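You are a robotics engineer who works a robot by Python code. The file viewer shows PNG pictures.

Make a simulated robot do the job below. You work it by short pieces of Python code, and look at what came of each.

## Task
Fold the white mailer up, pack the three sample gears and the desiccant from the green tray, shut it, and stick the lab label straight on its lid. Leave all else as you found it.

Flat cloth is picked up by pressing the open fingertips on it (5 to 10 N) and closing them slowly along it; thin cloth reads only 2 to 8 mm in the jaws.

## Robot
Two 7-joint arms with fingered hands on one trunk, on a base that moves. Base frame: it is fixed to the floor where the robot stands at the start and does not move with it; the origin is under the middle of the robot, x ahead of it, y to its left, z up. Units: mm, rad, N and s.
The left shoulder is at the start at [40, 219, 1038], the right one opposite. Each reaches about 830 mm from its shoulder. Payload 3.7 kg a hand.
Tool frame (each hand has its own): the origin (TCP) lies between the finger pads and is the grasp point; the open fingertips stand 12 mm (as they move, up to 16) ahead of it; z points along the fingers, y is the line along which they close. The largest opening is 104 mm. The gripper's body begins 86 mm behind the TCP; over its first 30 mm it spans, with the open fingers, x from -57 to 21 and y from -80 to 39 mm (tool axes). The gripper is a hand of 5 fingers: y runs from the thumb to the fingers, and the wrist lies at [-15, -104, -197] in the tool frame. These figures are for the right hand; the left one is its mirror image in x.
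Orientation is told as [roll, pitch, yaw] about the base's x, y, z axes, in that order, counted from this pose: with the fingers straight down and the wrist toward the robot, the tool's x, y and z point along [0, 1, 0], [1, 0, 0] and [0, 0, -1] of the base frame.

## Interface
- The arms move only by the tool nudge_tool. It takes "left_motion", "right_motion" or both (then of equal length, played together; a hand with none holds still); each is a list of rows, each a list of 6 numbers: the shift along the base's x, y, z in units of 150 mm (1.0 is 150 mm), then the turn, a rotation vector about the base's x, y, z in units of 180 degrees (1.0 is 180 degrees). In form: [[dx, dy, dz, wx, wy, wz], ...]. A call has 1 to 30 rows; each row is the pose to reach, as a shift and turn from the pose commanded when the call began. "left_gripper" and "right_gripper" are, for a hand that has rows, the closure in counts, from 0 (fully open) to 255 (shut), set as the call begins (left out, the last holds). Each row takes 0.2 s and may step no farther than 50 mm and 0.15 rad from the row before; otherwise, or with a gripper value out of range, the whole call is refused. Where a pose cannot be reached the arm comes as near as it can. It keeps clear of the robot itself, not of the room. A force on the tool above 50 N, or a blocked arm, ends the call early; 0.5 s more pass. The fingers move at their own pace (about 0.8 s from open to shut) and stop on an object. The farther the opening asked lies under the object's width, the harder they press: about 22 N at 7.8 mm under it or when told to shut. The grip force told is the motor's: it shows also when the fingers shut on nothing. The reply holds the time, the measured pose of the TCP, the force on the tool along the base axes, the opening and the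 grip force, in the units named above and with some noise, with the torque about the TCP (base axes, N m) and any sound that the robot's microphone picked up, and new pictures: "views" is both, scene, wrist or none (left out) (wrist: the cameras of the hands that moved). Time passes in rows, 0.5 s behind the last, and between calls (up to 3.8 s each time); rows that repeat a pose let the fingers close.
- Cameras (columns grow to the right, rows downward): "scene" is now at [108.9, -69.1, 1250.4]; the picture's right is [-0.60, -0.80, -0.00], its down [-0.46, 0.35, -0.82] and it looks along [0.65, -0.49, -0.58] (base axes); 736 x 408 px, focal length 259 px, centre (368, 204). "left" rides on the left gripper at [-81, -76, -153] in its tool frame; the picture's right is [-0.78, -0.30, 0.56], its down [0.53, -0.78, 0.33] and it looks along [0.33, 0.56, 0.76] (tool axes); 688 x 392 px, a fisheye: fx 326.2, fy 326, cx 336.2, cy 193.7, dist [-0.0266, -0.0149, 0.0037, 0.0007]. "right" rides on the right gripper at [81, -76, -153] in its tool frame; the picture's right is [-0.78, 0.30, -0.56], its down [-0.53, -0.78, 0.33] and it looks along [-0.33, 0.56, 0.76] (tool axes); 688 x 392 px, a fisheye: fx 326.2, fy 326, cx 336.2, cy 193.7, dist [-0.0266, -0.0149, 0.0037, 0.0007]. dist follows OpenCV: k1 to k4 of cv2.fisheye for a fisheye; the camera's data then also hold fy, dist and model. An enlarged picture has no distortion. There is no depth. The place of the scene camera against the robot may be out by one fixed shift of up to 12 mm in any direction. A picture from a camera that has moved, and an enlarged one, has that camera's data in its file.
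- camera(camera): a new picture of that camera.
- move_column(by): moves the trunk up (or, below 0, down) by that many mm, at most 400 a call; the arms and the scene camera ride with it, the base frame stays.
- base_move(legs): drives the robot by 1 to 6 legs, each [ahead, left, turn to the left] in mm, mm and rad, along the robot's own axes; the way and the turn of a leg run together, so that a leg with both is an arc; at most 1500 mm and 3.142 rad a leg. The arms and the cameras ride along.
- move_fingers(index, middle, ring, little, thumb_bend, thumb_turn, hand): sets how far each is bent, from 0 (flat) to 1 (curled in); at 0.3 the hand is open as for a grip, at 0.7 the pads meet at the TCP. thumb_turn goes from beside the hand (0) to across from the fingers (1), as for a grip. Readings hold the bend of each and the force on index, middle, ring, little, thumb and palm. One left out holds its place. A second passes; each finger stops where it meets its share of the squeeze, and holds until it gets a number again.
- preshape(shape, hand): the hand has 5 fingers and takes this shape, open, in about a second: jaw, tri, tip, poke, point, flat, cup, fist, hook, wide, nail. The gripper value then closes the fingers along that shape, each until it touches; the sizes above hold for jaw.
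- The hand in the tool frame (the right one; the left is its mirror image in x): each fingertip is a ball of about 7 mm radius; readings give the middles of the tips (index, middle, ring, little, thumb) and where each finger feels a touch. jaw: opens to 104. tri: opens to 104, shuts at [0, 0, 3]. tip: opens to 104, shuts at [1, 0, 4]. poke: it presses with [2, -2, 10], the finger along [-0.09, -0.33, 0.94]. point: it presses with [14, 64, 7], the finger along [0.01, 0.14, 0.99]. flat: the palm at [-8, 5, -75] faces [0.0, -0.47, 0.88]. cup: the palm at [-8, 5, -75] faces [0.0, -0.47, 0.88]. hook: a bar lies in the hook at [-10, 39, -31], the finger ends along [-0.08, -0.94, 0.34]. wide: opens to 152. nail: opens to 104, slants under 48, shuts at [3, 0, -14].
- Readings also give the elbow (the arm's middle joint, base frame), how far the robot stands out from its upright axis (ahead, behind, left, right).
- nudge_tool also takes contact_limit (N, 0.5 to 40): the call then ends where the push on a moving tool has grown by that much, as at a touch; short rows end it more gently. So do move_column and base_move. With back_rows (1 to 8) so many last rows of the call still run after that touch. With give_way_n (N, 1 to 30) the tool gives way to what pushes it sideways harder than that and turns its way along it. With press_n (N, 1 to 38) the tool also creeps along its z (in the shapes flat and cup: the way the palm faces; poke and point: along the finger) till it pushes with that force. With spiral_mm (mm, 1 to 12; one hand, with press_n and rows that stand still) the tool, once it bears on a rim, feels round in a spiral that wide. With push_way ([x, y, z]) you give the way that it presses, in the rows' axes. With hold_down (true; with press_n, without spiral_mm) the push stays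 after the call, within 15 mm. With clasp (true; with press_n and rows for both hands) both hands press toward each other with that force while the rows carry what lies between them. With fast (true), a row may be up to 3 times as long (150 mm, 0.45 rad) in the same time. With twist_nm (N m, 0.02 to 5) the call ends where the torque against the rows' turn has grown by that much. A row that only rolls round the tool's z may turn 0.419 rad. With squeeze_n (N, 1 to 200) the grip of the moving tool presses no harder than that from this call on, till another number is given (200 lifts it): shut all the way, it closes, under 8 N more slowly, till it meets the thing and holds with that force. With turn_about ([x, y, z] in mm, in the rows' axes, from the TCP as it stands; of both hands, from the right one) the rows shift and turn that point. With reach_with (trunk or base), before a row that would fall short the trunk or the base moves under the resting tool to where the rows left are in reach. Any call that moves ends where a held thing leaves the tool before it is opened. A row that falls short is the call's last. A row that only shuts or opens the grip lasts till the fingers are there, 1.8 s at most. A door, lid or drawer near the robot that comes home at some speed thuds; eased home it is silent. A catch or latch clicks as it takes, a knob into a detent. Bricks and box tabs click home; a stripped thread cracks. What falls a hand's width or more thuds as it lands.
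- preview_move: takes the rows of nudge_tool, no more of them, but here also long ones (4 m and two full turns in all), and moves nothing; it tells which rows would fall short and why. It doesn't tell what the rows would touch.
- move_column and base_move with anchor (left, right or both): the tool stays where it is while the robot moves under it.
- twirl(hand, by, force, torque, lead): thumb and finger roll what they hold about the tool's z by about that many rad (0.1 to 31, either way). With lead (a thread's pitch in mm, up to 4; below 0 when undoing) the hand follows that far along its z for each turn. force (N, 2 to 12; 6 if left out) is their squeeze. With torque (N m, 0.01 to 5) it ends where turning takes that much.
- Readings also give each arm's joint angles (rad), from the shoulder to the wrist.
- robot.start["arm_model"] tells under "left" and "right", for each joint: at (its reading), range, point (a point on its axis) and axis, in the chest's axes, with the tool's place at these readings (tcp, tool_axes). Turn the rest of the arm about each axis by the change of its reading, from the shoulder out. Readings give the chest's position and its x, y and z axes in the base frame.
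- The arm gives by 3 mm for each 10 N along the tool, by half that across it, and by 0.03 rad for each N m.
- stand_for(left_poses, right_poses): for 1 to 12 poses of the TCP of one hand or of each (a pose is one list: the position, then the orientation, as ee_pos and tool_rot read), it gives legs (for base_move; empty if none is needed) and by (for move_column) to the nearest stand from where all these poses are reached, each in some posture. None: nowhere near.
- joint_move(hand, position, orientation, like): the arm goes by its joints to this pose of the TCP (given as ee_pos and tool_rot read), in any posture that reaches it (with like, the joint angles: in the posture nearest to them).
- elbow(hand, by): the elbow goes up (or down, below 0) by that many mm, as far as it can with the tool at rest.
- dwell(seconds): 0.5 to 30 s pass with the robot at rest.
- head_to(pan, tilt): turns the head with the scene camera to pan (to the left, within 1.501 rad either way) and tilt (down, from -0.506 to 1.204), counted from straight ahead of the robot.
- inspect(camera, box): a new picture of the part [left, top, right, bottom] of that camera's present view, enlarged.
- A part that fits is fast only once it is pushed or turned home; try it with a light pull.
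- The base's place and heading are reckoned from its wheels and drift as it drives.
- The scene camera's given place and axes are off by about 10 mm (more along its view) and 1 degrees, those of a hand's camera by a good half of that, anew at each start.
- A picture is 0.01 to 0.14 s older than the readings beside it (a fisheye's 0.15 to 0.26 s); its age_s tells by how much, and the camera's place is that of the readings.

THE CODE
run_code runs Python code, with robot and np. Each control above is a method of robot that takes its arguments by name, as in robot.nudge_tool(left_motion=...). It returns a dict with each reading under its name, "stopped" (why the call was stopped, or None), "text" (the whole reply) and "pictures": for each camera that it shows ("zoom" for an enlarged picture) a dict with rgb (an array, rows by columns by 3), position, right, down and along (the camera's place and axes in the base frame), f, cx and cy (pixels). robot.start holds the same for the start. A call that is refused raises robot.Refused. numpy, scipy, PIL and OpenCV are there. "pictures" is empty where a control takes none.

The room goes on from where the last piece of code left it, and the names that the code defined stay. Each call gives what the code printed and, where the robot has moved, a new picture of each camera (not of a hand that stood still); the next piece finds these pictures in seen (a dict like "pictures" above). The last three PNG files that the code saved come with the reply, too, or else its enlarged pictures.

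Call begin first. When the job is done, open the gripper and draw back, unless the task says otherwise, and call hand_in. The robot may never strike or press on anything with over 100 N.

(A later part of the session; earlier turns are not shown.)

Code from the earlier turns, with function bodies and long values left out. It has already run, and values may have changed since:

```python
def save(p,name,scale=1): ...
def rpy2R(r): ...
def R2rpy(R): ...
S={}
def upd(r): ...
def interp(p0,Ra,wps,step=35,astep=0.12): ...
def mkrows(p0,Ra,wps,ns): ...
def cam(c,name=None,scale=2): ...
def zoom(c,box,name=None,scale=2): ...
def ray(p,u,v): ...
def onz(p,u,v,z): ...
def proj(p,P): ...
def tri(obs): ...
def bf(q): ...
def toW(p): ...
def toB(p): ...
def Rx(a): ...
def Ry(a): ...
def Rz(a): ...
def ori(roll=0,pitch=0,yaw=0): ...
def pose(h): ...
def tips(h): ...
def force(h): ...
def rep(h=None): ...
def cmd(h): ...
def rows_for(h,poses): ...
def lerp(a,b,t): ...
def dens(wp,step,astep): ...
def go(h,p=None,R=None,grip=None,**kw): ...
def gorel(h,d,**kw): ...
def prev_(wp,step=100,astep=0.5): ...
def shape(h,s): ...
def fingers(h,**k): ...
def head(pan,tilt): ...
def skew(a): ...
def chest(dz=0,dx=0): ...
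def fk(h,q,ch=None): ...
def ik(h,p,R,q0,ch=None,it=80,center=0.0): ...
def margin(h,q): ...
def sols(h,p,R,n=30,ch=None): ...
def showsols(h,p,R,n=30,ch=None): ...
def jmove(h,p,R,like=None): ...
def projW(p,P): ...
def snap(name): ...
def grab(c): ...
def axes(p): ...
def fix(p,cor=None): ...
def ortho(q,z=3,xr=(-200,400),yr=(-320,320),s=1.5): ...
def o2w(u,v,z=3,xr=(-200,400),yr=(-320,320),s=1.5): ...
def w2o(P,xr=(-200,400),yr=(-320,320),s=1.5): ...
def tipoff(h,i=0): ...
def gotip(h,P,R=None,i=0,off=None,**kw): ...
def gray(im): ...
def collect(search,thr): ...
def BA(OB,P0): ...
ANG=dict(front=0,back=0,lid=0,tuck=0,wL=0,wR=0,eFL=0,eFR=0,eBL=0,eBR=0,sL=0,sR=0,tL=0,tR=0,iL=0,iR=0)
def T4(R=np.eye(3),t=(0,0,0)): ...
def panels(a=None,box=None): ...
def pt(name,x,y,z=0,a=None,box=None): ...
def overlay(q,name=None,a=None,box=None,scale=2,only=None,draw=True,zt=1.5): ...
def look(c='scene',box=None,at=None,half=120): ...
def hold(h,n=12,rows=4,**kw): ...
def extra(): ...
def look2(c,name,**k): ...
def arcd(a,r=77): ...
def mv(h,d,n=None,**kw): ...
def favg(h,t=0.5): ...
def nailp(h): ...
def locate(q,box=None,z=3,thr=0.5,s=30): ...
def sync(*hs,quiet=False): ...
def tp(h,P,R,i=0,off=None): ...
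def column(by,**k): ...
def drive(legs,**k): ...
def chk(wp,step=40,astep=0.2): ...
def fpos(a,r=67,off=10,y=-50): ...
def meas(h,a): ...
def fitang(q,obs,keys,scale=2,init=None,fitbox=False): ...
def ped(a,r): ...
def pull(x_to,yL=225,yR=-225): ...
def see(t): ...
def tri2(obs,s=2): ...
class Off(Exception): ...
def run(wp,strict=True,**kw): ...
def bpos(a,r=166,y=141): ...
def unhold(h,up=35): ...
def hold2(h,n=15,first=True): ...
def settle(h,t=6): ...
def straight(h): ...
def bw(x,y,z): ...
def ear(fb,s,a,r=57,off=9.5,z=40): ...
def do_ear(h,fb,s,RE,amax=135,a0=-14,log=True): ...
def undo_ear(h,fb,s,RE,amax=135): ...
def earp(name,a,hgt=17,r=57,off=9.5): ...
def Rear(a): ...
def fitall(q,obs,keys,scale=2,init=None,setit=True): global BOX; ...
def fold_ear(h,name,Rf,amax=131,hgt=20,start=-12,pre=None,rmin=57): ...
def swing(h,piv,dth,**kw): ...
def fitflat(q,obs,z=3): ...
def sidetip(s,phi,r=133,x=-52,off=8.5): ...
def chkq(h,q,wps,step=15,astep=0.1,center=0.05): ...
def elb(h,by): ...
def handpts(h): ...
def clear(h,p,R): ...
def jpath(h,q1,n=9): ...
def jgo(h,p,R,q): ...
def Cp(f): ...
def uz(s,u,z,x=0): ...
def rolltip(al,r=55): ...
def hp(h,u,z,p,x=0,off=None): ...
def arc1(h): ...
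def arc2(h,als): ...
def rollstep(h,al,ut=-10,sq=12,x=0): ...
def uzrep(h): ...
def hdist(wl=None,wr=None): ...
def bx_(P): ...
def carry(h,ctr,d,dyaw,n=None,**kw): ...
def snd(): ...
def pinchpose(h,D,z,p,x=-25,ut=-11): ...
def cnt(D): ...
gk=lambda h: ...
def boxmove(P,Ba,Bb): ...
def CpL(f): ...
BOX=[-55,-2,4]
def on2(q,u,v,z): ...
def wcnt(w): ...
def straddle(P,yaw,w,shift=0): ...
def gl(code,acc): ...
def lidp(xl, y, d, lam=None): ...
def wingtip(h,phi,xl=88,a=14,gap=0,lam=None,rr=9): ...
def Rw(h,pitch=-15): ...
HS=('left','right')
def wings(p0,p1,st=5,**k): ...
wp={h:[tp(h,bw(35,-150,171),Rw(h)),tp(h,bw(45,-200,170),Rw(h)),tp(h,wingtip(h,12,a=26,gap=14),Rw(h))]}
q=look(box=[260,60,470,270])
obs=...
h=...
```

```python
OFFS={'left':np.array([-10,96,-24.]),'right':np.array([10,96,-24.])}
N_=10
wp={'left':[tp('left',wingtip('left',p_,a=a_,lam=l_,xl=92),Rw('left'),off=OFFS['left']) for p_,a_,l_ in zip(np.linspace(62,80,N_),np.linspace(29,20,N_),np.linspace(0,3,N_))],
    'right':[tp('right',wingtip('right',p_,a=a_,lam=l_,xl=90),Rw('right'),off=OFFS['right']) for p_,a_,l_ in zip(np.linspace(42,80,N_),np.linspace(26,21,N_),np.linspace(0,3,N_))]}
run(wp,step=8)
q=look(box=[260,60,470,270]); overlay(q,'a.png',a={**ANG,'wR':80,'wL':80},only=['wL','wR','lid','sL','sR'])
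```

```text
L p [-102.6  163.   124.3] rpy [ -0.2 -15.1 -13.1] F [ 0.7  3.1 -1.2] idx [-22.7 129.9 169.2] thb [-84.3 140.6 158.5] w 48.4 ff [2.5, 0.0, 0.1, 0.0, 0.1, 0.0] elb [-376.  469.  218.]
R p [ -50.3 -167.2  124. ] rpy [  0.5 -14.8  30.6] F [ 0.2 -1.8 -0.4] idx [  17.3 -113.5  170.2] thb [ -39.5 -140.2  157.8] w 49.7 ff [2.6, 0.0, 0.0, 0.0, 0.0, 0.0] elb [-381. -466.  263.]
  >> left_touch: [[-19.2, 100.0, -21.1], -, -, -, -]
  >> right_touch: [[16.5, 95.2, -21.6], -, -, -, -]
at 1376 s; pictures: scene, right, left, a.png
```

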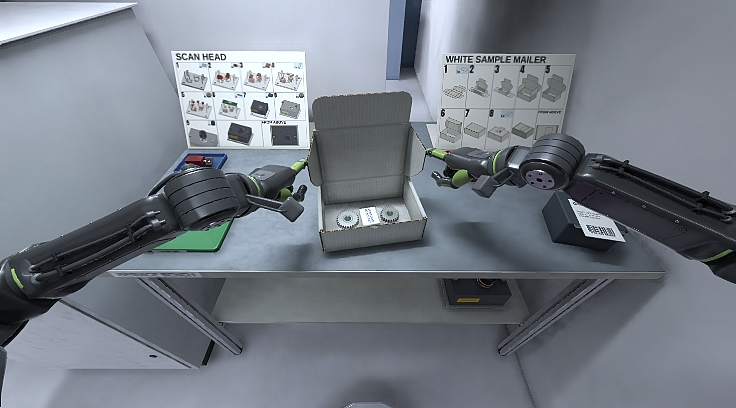

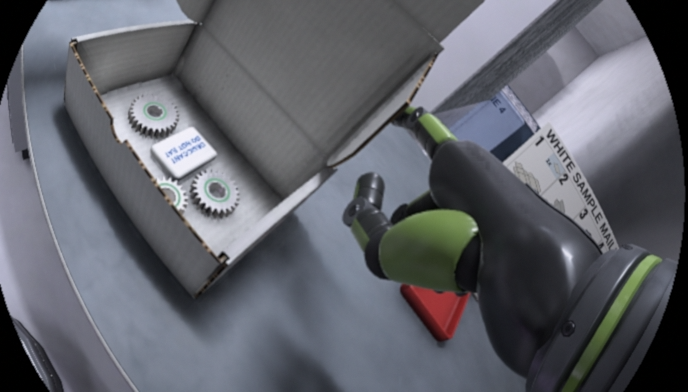

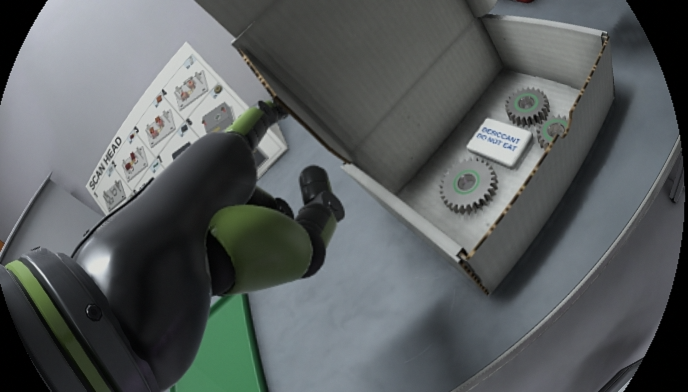

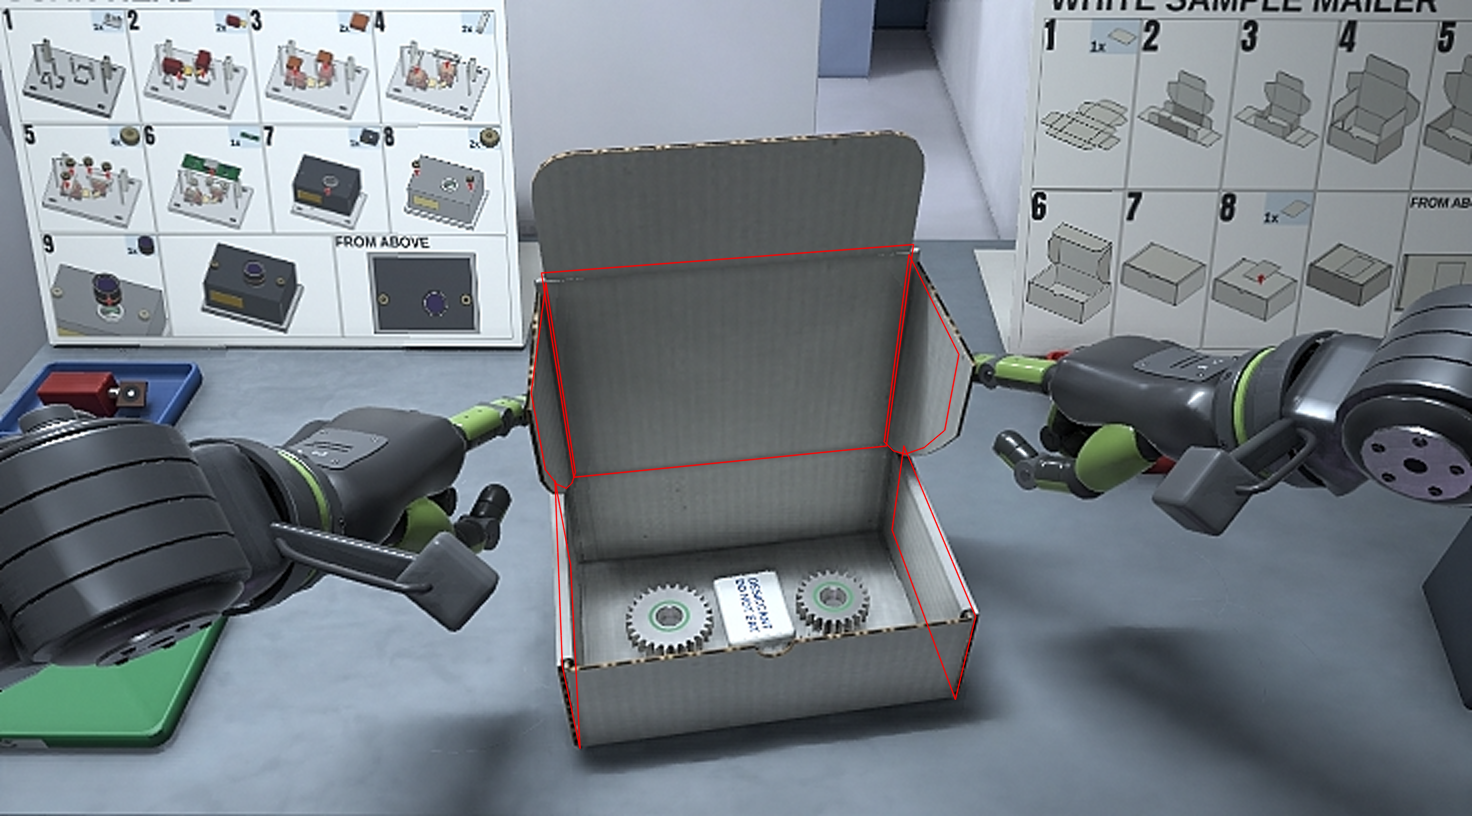

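```python
def wgo(pl,pr,N_=9,lam=-1,a=19,frm=(80,80)):
    wp={'left':[tp('left',wingtip('left',p_,a=a,lam=lam,xl=92),Rw('left'),off=OFFS['left']) for p_ in np.linspace(frm[0],pl,N_+1)[1:]],
        'right':[tp('right',wingtip('right',p_,a=a,lam=lam,xl=92),Rw('right'),off=OFFS['right']) for p_ in np.linspace(frm[1],pr,N_+1)[1:]]}
    return run(wp,step=8)
wgo(116,119,frm=(80,80))
q=look(box=[260,60,470,270]); overlay(q,'a.png',a={**ANG,'wR':116,'wL':116},only=['wL','wR','lid','sL','sR'])
```

```text
L p [-106.1  128.5  121.3] rpy [ -0.2 -15.2 -13.2] F [-1.   2.4  0.2] idx [-23.4  90.6 175.4] thb [-87.8 106.1 155.5] w 53.7 ff [1.8, 0.0, 0.0, 0.0, 0.0, 0.1] elb [-351.  444.  203.]
R p [ -64.9 -133.5  123.3] rpy [  0.3 -15.   30.7] F [ 0.2 -1.8  0.3] idx [  3.2 -72.4 181.7] thb [ -54.3 -106.5  157.2] w 56.5 ff [1.8, 0.1, 0.1, 0.0, 0.0, 0.0] elb [-363. -456.  257.]
  >> left_touch: [[-22.5, 107.3, -29.6], -, -, -, -]
  >> right_touch: [[23.2, 109.2, -32.8], -, -, -, -]
at 1380 s; pictures: scene, right, left, a.png
```

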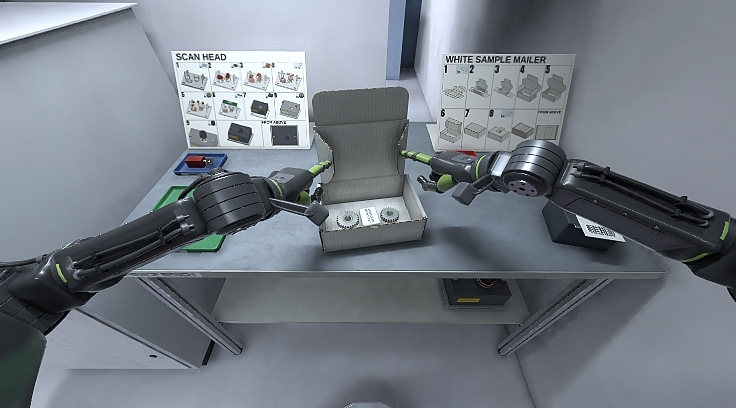

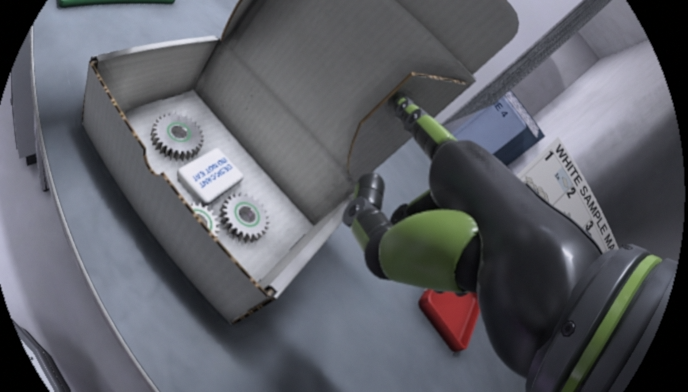

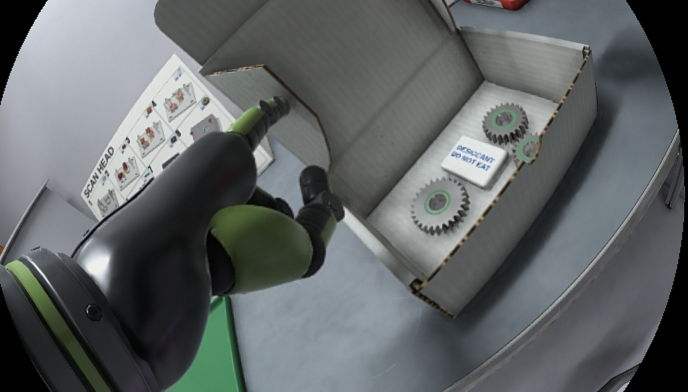

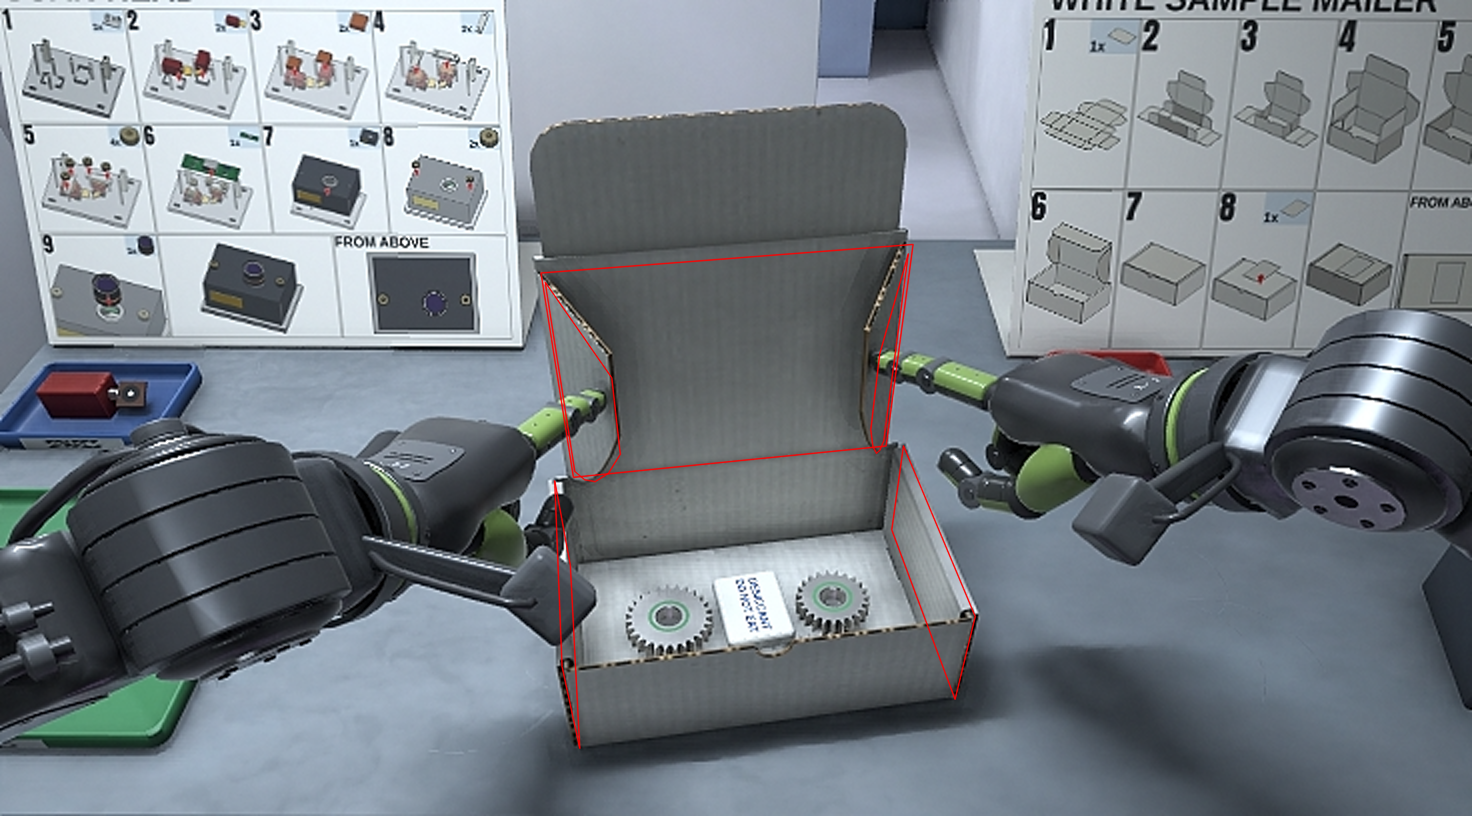

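```python
obs=[('sL',-77.5,0,580,747),('sR',-77.5,0,956,698),('sL',-77.5,79,557,666),('sR',-77.5,-79,977,615),('lid',149,105.5,537,258),('lid',149,-105.5,904,230),('wR',119,-70,866,328),('wL',119,70,609,354),('tuck',72,0,715,111)]
fitall(q,obs,['lid','wL','wR','tuck'],init=[0,115,115,0])
wgo(70,70,frm=(116,119),lam=4,N_=10)
upd(robot.dwell(seconds=2))
q=look(box=[260,60,470,270]); overlay(q,'a.png',a={**ANG,'wR':90,'wL':90},only=['wL','wR','lid','sL','sR'])
```

```text
{'lid': np.float64(-1.1), 'wL': np.float64(118.1), 'wR': np.float64(120.4), 'tuck': np.float64(-5.6)} [-42.2   5.1   9.2] res 1.7
L p [-101.5  170.   126.5] rpy [  0.  -15.4 -12.9] F [-0.1  0.9 -0.9] idx [-20.6 139.8 175.6] thb [-83.2 147.7 160.7] w 50.0 ff [0.0, 0.1, 0.0, 0.0, 0.0, 0.0] elb [-381.  473.  220.]
R p [ -44.5 -172.1  126.3] rpy [  0.2 -14.8  30.9] F [ 0.1 -0.   0. ] idx [  23.8 -118.4  173.9] thb [ -33.9 -145.   160.1] w 50.6 ff [0.1, 0.0, 0.0, 0.0, 0.1, 0.1] elb [-375. -467.  262.]
at 1384 s; pictures: scene, right, left, a.png
```

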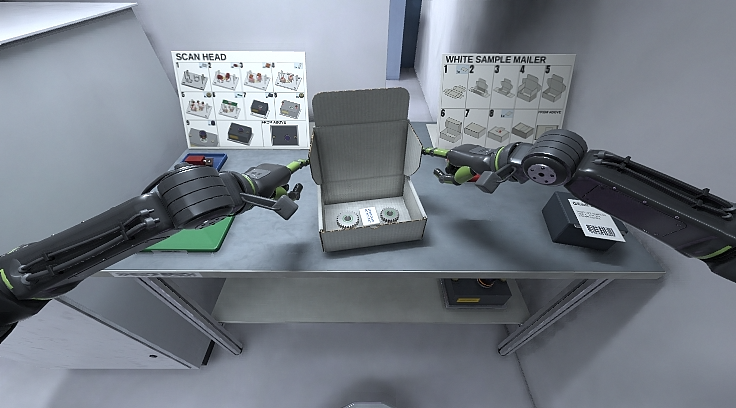

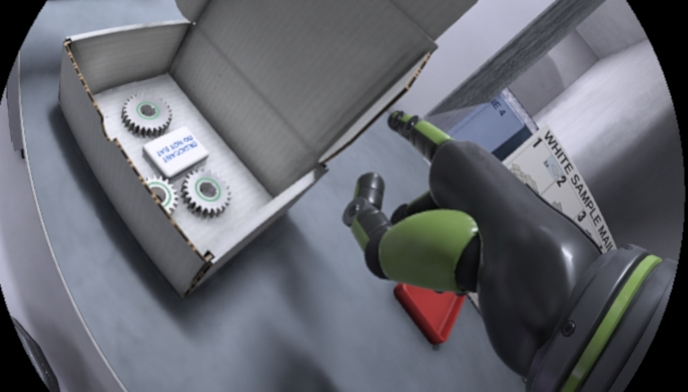

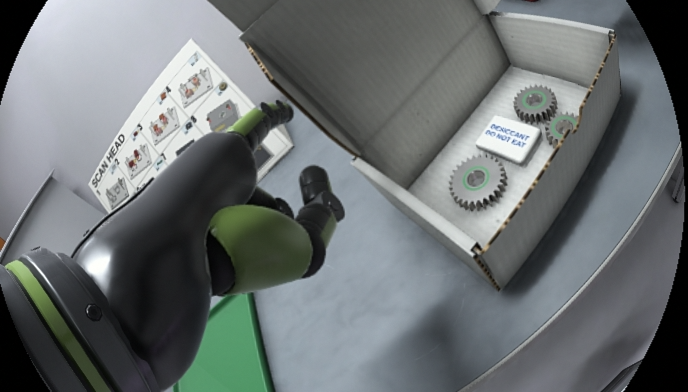

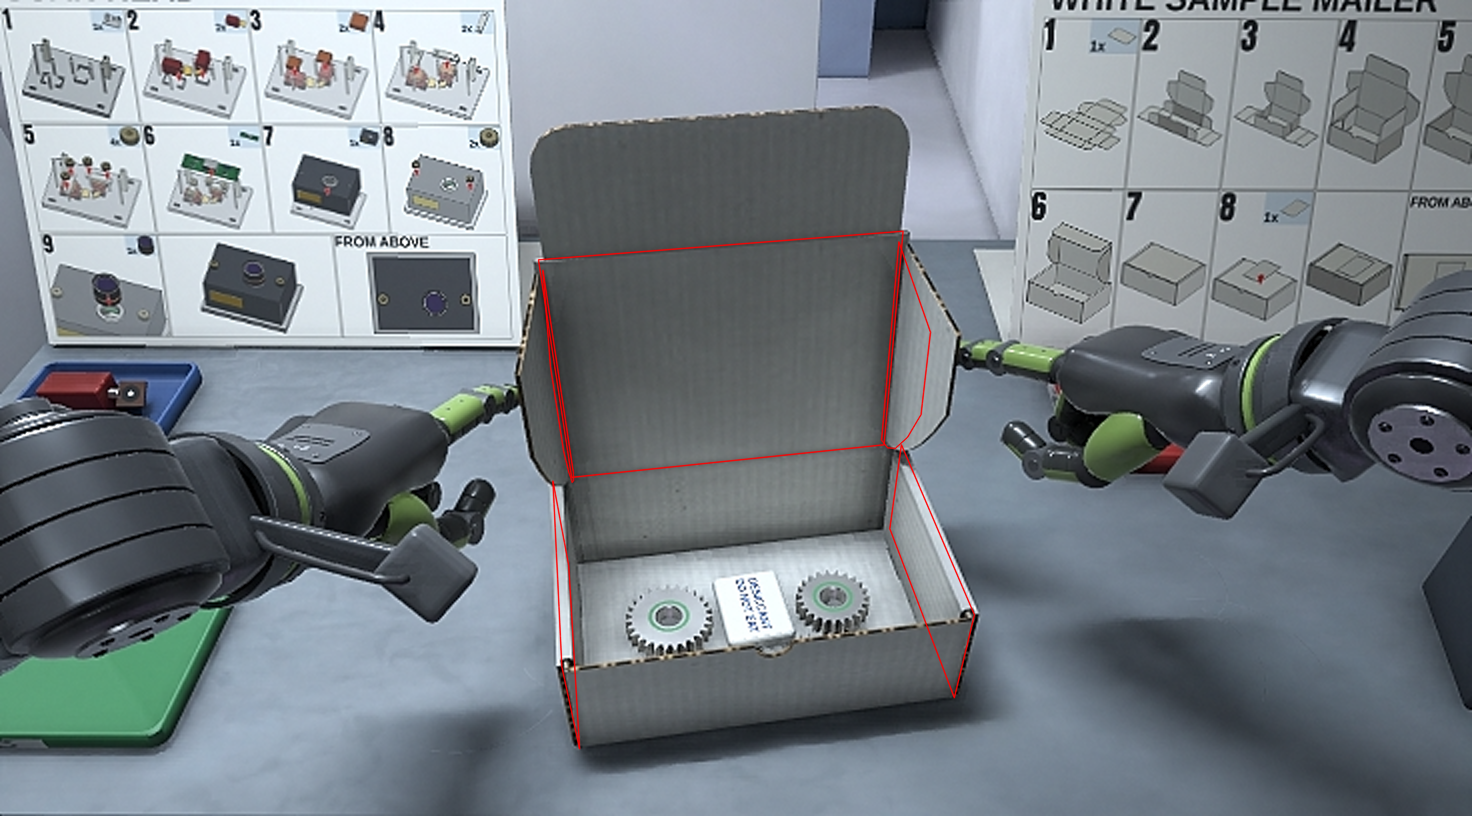

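```python
obs=[('sL',-77.5,0,580,747),('sR',-77.5,0,956,698),('sL',-77.5,79,557,666),('sR',-77.5,-79,977,615),('lid',149,105.5,537,261),('lid',149,-105.5,906,232),('wR',119,-70,959,333),('wL',119,70,518,368),('tuck',72,0,717,115)]
fitall(q,obs,['lid','wL','wR','tuck'],init=[0,75,75,0])
wgo(74,74,frm=(70,70),lam=6,a=23,N_=3)
wgo(124,122,frm=(74,74),lam=6,a=23,N_=12)
q=look(box=[260,60,470,270]); overlay(q,'a.png',a={**ANG,'wR':125,'wL':125},only=['wL','wR','lid','sL','sR'])
```

```text
{'lid': np.float64(-0.2), 'wL': np.float64(77.3), 'wR': np.float64(77.7), 'tuck': np.float64(-1.0)} [-42.4   5.2   9. ] res 2.1
L p [-94.6 168.1 127. ] rpy [  0.1 -15.4 -12.9] F [ 0.7 -0.9 -0.4] idx [-13.8 137.9 176.1] thb [-76.4 145.8 161.2] w 50.0 ff [0.0, 0.0, 0.0, 0.1, 0.1, 0.1] elb [-375.  470.  219.]
R p [ -39.6 -168.6  127.7] rpy [  0.2 -15.   30.9] F [ 0.1  0.6 -0.1] idx [  28.6 -114.9  175.5] thb [ -29.1 -141.5  161.5] w 50.6 ff [0.0, 0.1, 0.0, 0.0, 0.1, 0.1] elb [-371. -467.  260.]
L p [-90.7 128.5 127.1] rpy [ -0.3 -15.4 -12.6] F [-0.2  2.7 -0.2] idx [ -6.5  94.5 182.9] thb [-72.4 106.4 161.5] w 55.1 ff [1.7, 0.0, 0.1, 0.1, 0.0, 0.0] elb [-343.  438.  208.]
R p [ -48.7 -129.9  128.4] rpy [  0.3 -15.1  30.8] F [-0.7 -1.6 -0.6] idx [ 16.8 -76.2 171.6] thb [ -38.2 -103.   162.3] w 46.5 ff [1.5, 0.0, 0.0, 0.0, 0.0, 0.1] elb [-355. -450.  262.]
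  >> left_touch: [[-20.3, 108.4, -31.9], -, -, -, -]
  >> right_touch: [[18.1, 99.4, -18.3], -, -, -, -]
at 1390 s; pictures: scene, right, left, a.png
```

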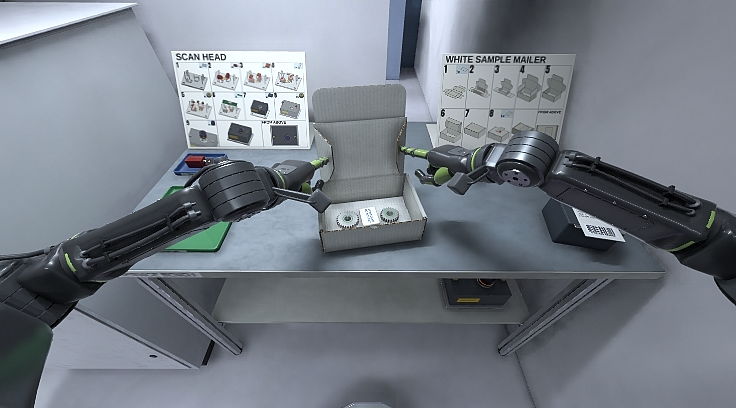

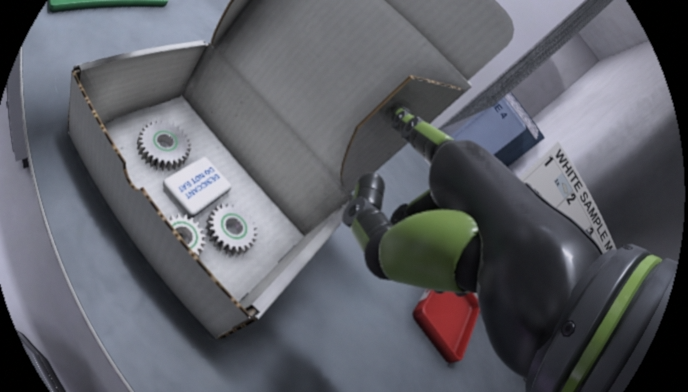

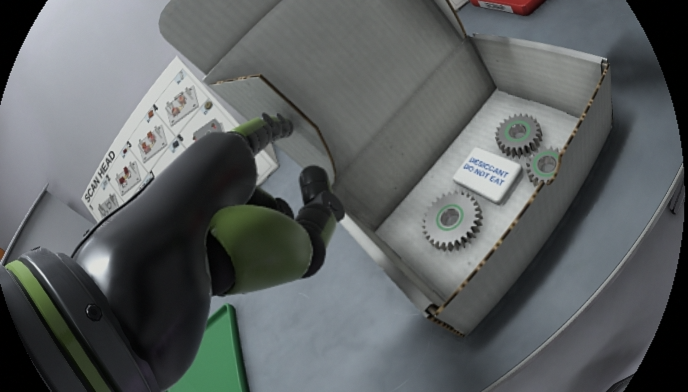

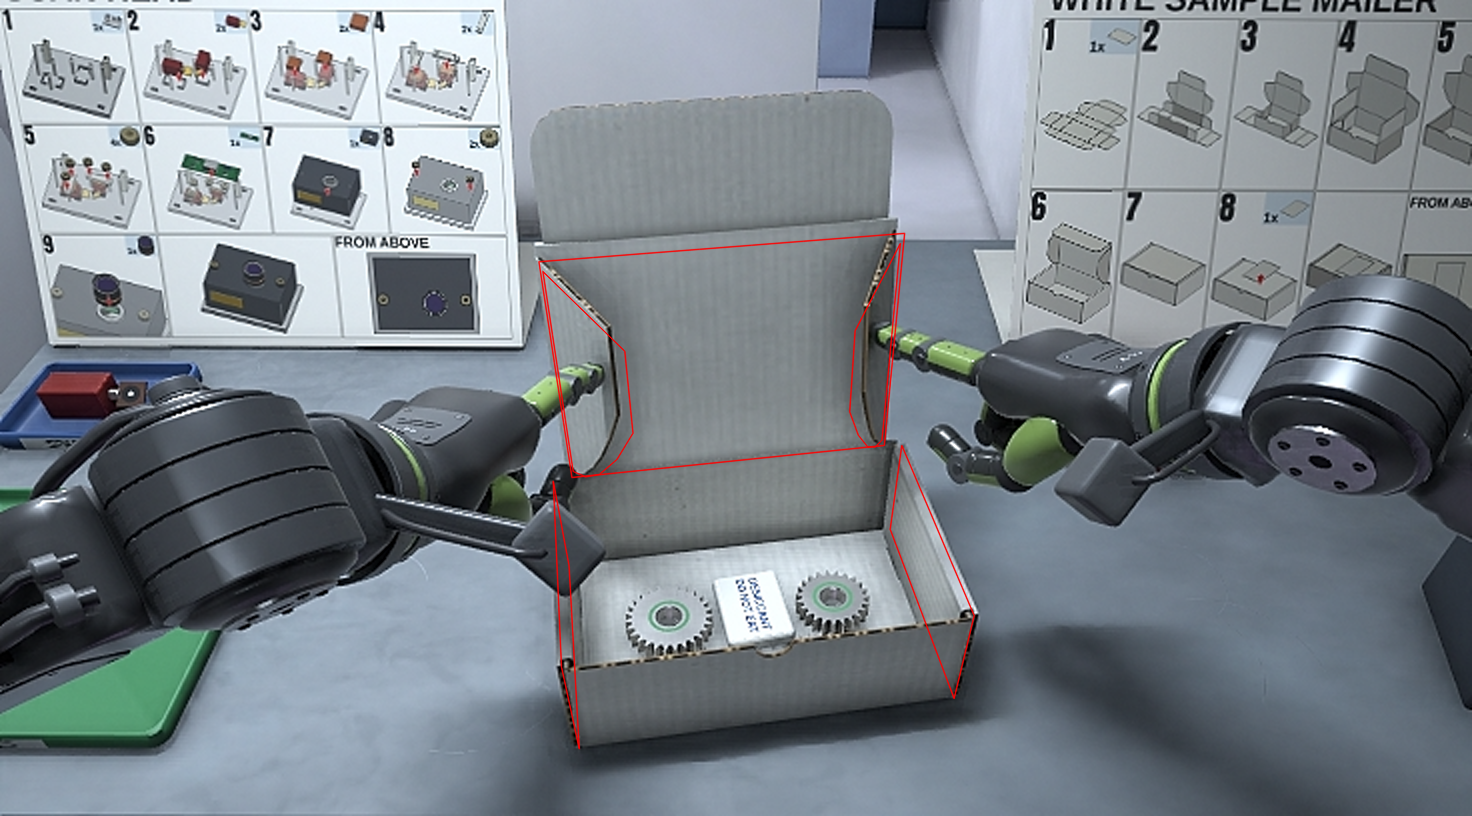

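```python
obs=[('sL',-77.5,0,580,747),('sR',-77.5,0,956,698),('sL',-77.5,79,557,666),('sR',-77.5,-79,977,615),('lid',149,105.5,537,243),('lid',149,-105.5,895,217),('wR',119,-70,866,306),('wL',119,70,609,328),('tuck',72,0,708,99)]
fitall(q,obs,['lid','wL','wR','tuck'],init=[-10,118,118,0])
def bv(x,y,z): return bw(x,y,z)-bw(0,0,0)
def mv2(dl,dr,n=4,**kw):
    pl,Rl=cmd('left'); pr,Rr=cmd('right')
    return run({'left':[(pl+np.array(dl)*(i+1)/n,Rl) for i in range(n)],'right':[(pr+np.array(dr)*(i+1)/n,Rr) for i in range(n)]},**kw)
mv2(bv(0,-7,0),bv(0,7,0),5)
q=look(box=[260,60,470,270]); overlay(q,'a.png',a={**ANG,'wR':130,'wL':130},only=['wL','wR','lid','sL','sR'])
```

```text
{'lid': np.float64(-8.6), 'wL': np.float64(119.2), 'wR': np.float64(117.5), 'tuck': np.float64(-16.1)} [-41.7   5.    9.1] res 1.6
L p [-88.  120.6 126.8] rpy [ -0.1 -15.5 -12.7] F [-0.4  1.2  2. ] idx [ -6.9  98.2 171.9] thb [-69.8  98.4 161.1] w 48.2 ff [1.3, 0.0, 0.0, 0.0, 0.1, 0.0] elb [-341.  432.  203.]
R p [ -49.7 -123.   128. ] rpy [  0.3 -15.   30.8] F [ 0.5 -1.7 -0.5] idx [ 17.5 -73.5 169.8] thb [-39.1 -96.1 161.9] w 46.2 ff [1.2, 0.0, 0.0, 0.0, 0.0, 0.0] elb [-351. -447.  259.]
  >> left_touch: [[-8.0, 100.6, -19.2], -, -, -, -]
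  >> right_touch: [[12.0, 98.8, -16.8], -, -, -, -]
at 1396 s; pictures: scene, right, left, a.png
```

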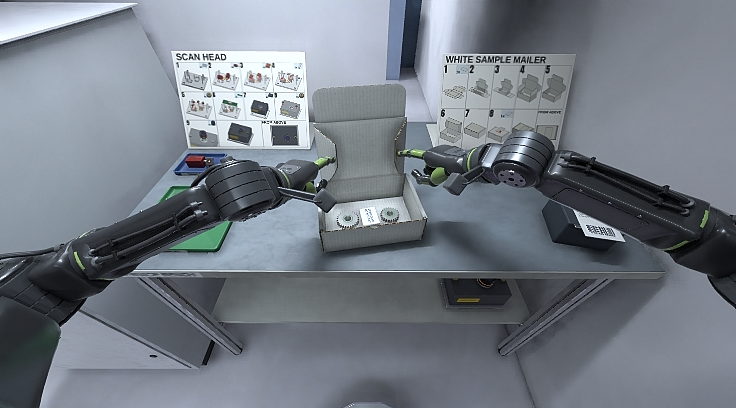

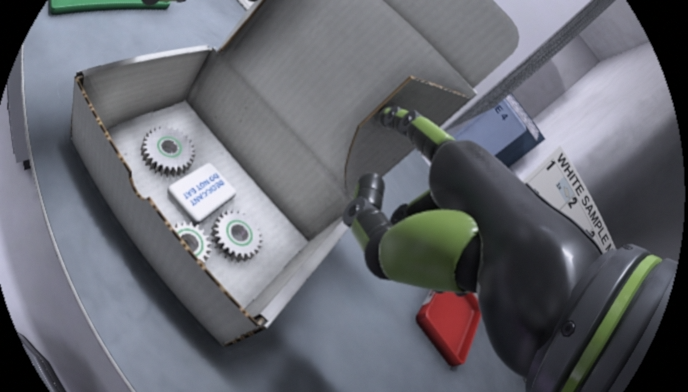

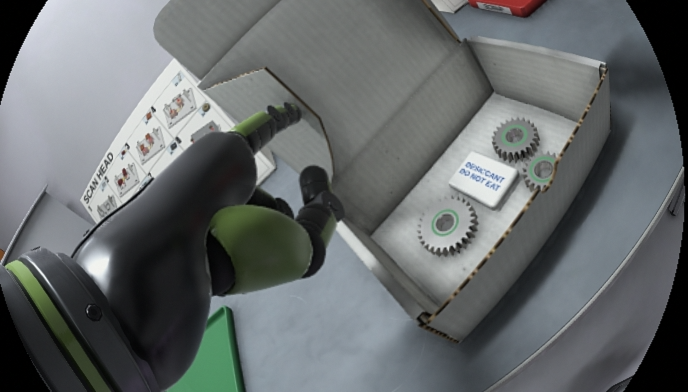

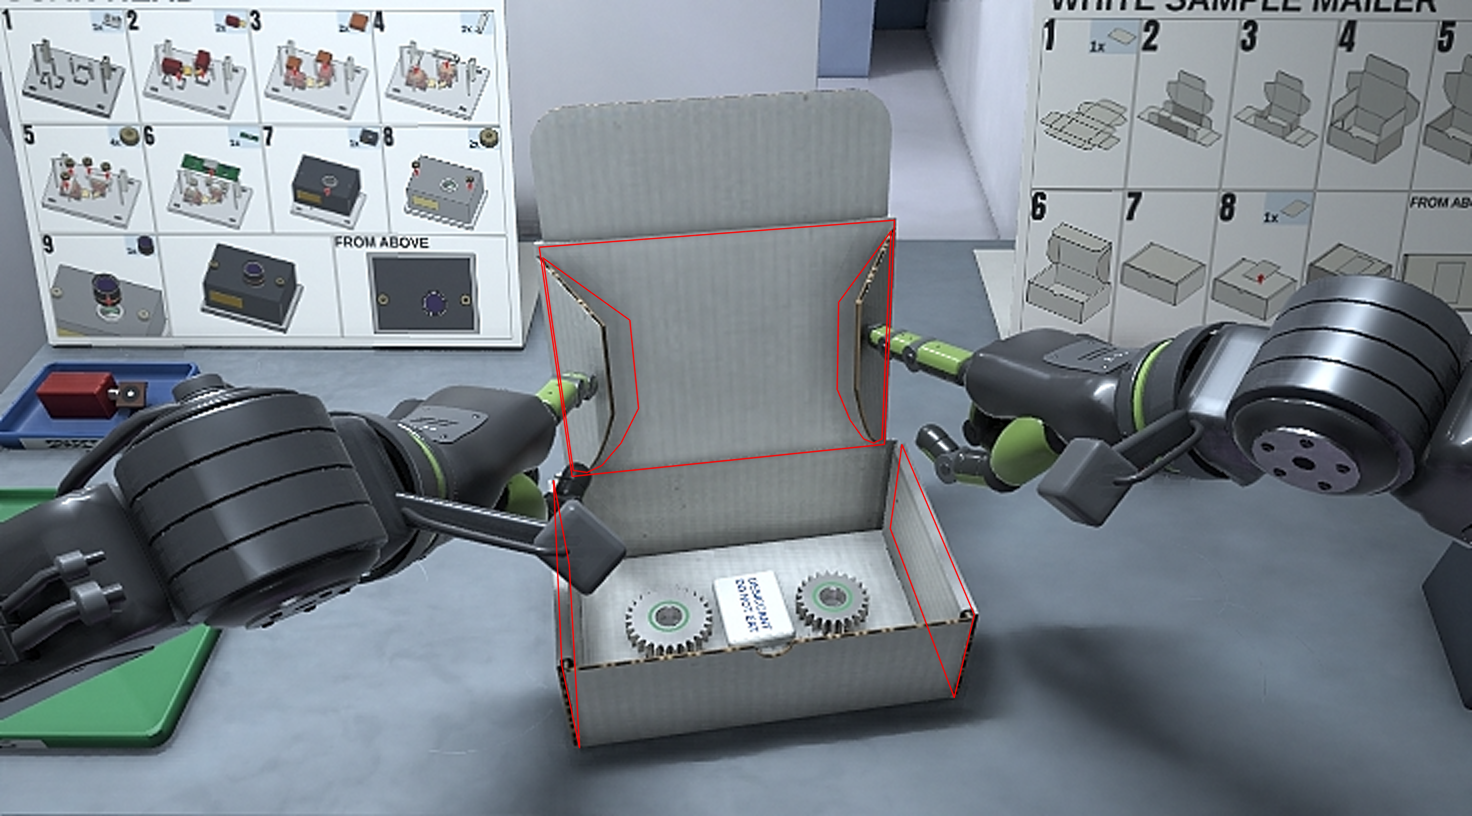

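```python
mv2(bv(0,-5,0),bv(0,3,0),3)
for i in range(5):
    upd(robot.dwell(seconds=2)); print(S['left_fingertips'][0],S['right_fingertips'][0],S['left_finger forces'][0],S['right_finger forces'][0])
q=look(box=[260,60,470,270]); overlay(q,'b.png',a={**ANG,'wR':130,'wL':130},only=['wL','wR','lid','sL','sR'])
wgo(68,68,frm=(124,122),lam=9,a=23,N_=12)
upd(robot.dwell(seconds=2))
q=look(box=[260,60,470,270]); overlay(q,'a.png',a={**ANG,'wR':90,'wL':90},only=['wL','wR','lid','sL','sR'])
```

```text
L p [-88.  116.1 127.7] rpy [ -0.  -15.5 -12.8] F [-0.7  0.1  0.6] idx [ -3.5  91.9 183.5] thb [-69.8  93.8 162. ] w 55.2 ff [1.2, 0.0, 0.0, 0.1, 0.0, 0.0] elb [-333.  427.  206.]
R p [ -50.  -120.7  129.1] rpy [  0.3 -15.   30.8] F [-0.3 -1.2 -0.5] idx [ 16.  -70.8 171.4] thb [-39.4 -93.7 163. ] w 45.9 ff [1.0, 0.0, 0.0, 0.1, 0.1, 0.1] elb [-346. -444.  258.]
  >> left_touch: [[-8.0, 107.9, -29.4], -, -, -, -]
  >> right_touch: [[12.7, 98.2, -17.1], -, -, -, -]
[-11.8, 96.0, -25.3] [8.8, 95.3, -24.0] 0.1 1.3
[-11.8, 96.0, -25.3] [4.8, 96.1, -24.9] 0.0 1.4
[-11.8, 96.0, -25.3] [4.8, 100.0, -29.8] 0.0 1.3
[-11.8, 96.0, -25.3] [4.7, 93.2, -21.4] 0.0 0.7
[-11.8, 96.0, -25.3] [16.3, 91.7, -20.7] 0.0 0.9
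L p [-87.4 172.  128.1] rpy [  0.1 -15.2 -13.2] F [-1.  -0.1  0.8] idx [ -6.1 144.4 173.9] thb [-69.2 149.5 162.2] w 48.7 ff [0.6, 0.1, 0.0, 0.0, 0.0, 0.0] elb [-373.  470.  218.]
R p [ -32.2 -170.9  130.2] rpy [  0.2 -14.8  31.1] F [ 0.3  0.5 -0.4] idx [  35.7 -115.8  178.3] thb [ -21.7 -143.7  164. ] w 50.9 ff [0.1, 0.0, 0.0, 0.1, 0.0, 0.0] elb [-368. -463.  261.]
  >> left_touch: [[-3.3, 95.5, -20.7], -, -, -, -]
at 1418 s; pictures: scene, right, left, b.png, a.png
```

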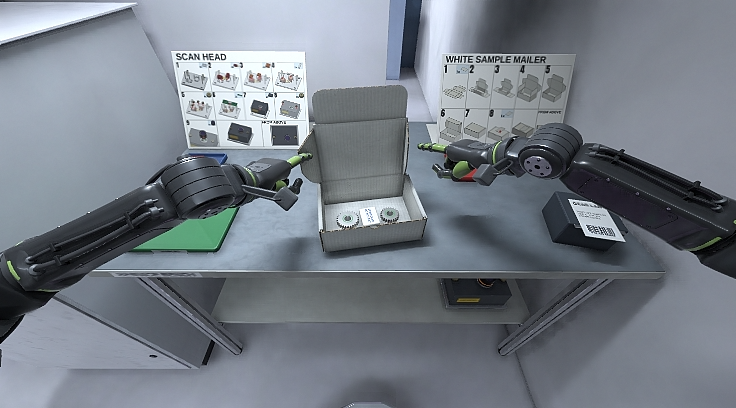

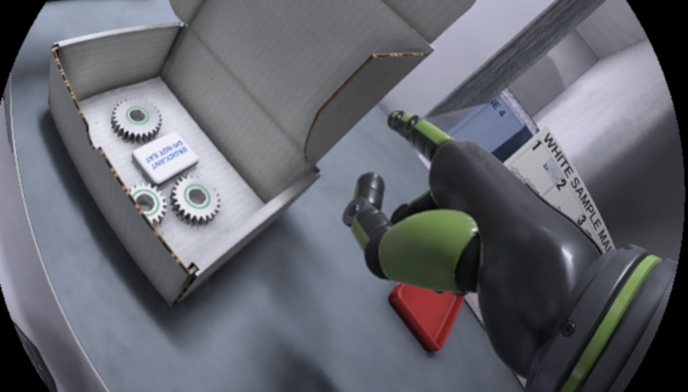

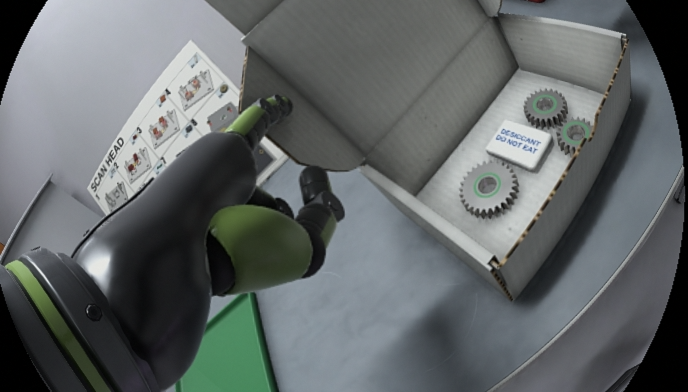

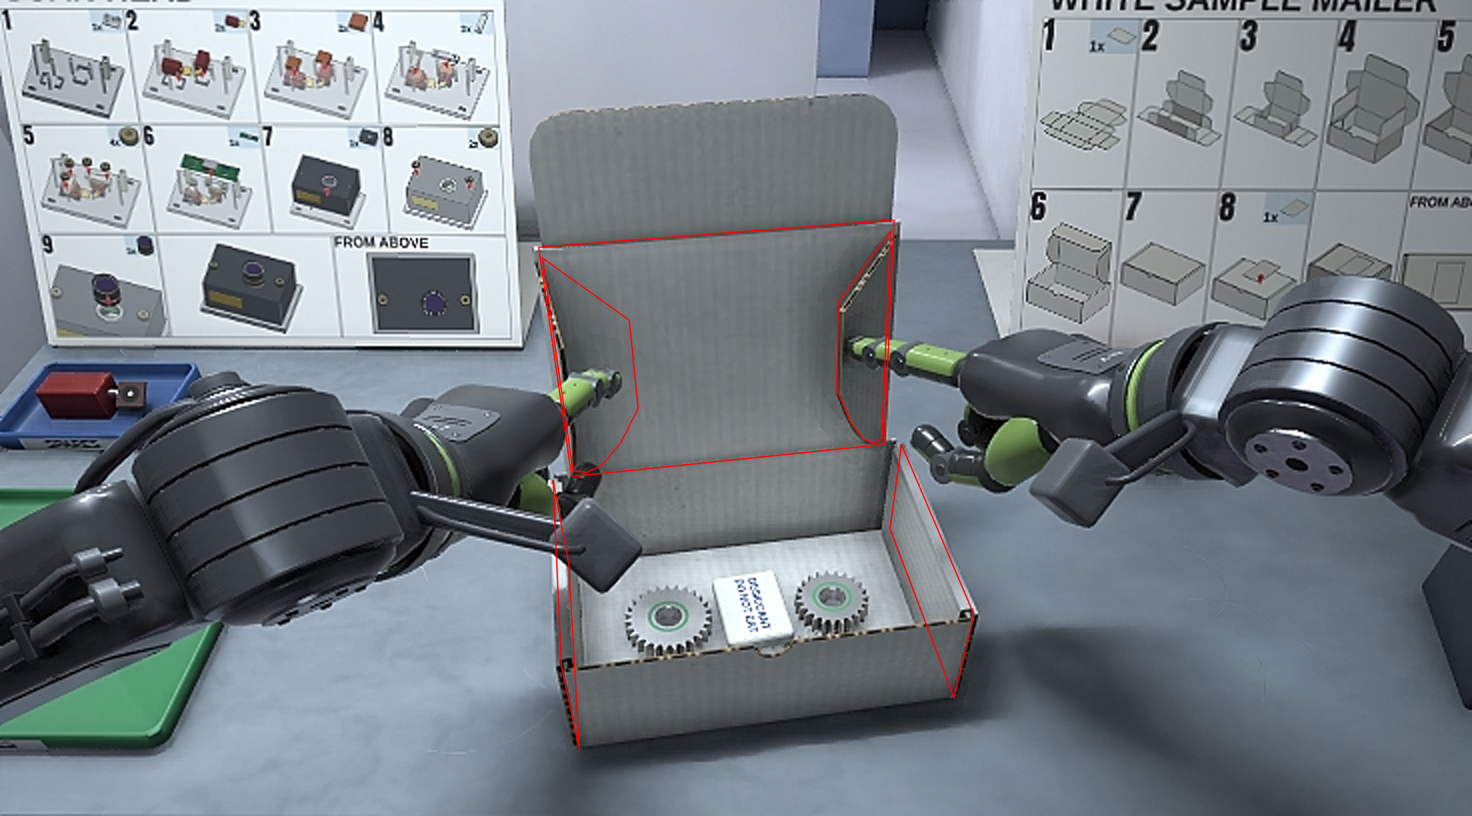

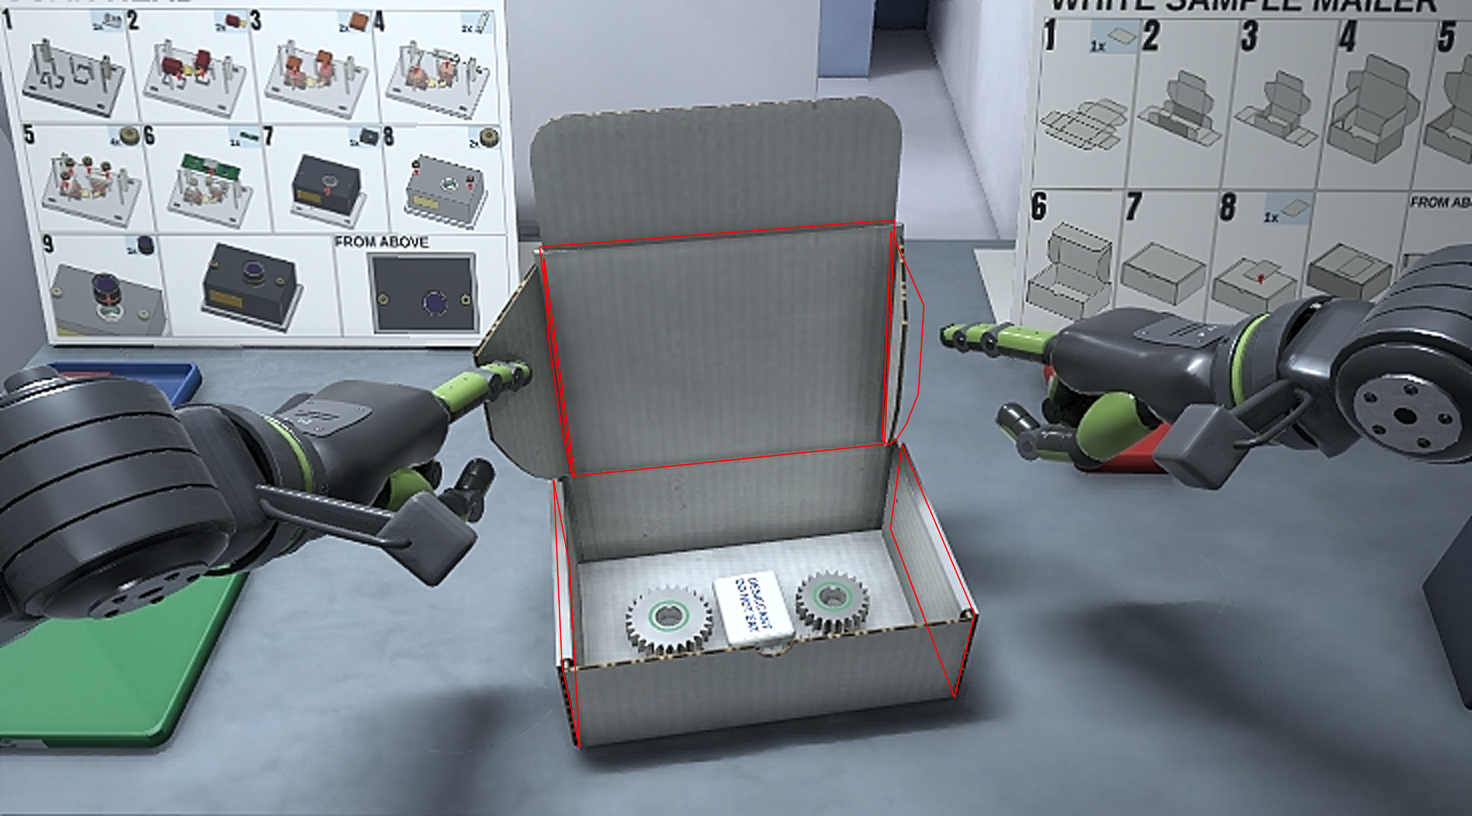

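```python
h='left'
run({h:[tp(h,bw(40,125,176),Rw(h),off=OFFS[h]),tp(h,bw(0,125,176),Rw(h),off=OFFS[h]),tp(h,bw(0,175,176),Rw(h),off=OFFS[h])]},step=10)
upd(robot.dwell(seconds=2))
q=look(box=[260,60,470,270]); overlay(q,'a.png',a={**ANG,'wR':90,'wL':90},only=['wL','wR','lid','sL','sR'])
```

```text
L p [-151.2  206.3  128.8] rpy [  0.1 -15.1 -13.2] F [-0.   0.5  0. ] idx [-69.7 175.1 177.4] thb [-133.   183.9  162.9] w 50.5 ff [0.0, 0.0, 0.1, 0.0, 0.0, 0.0] elb [-433.  509.  246.]
at 1422 s; pictures: scene, left, a.png
```

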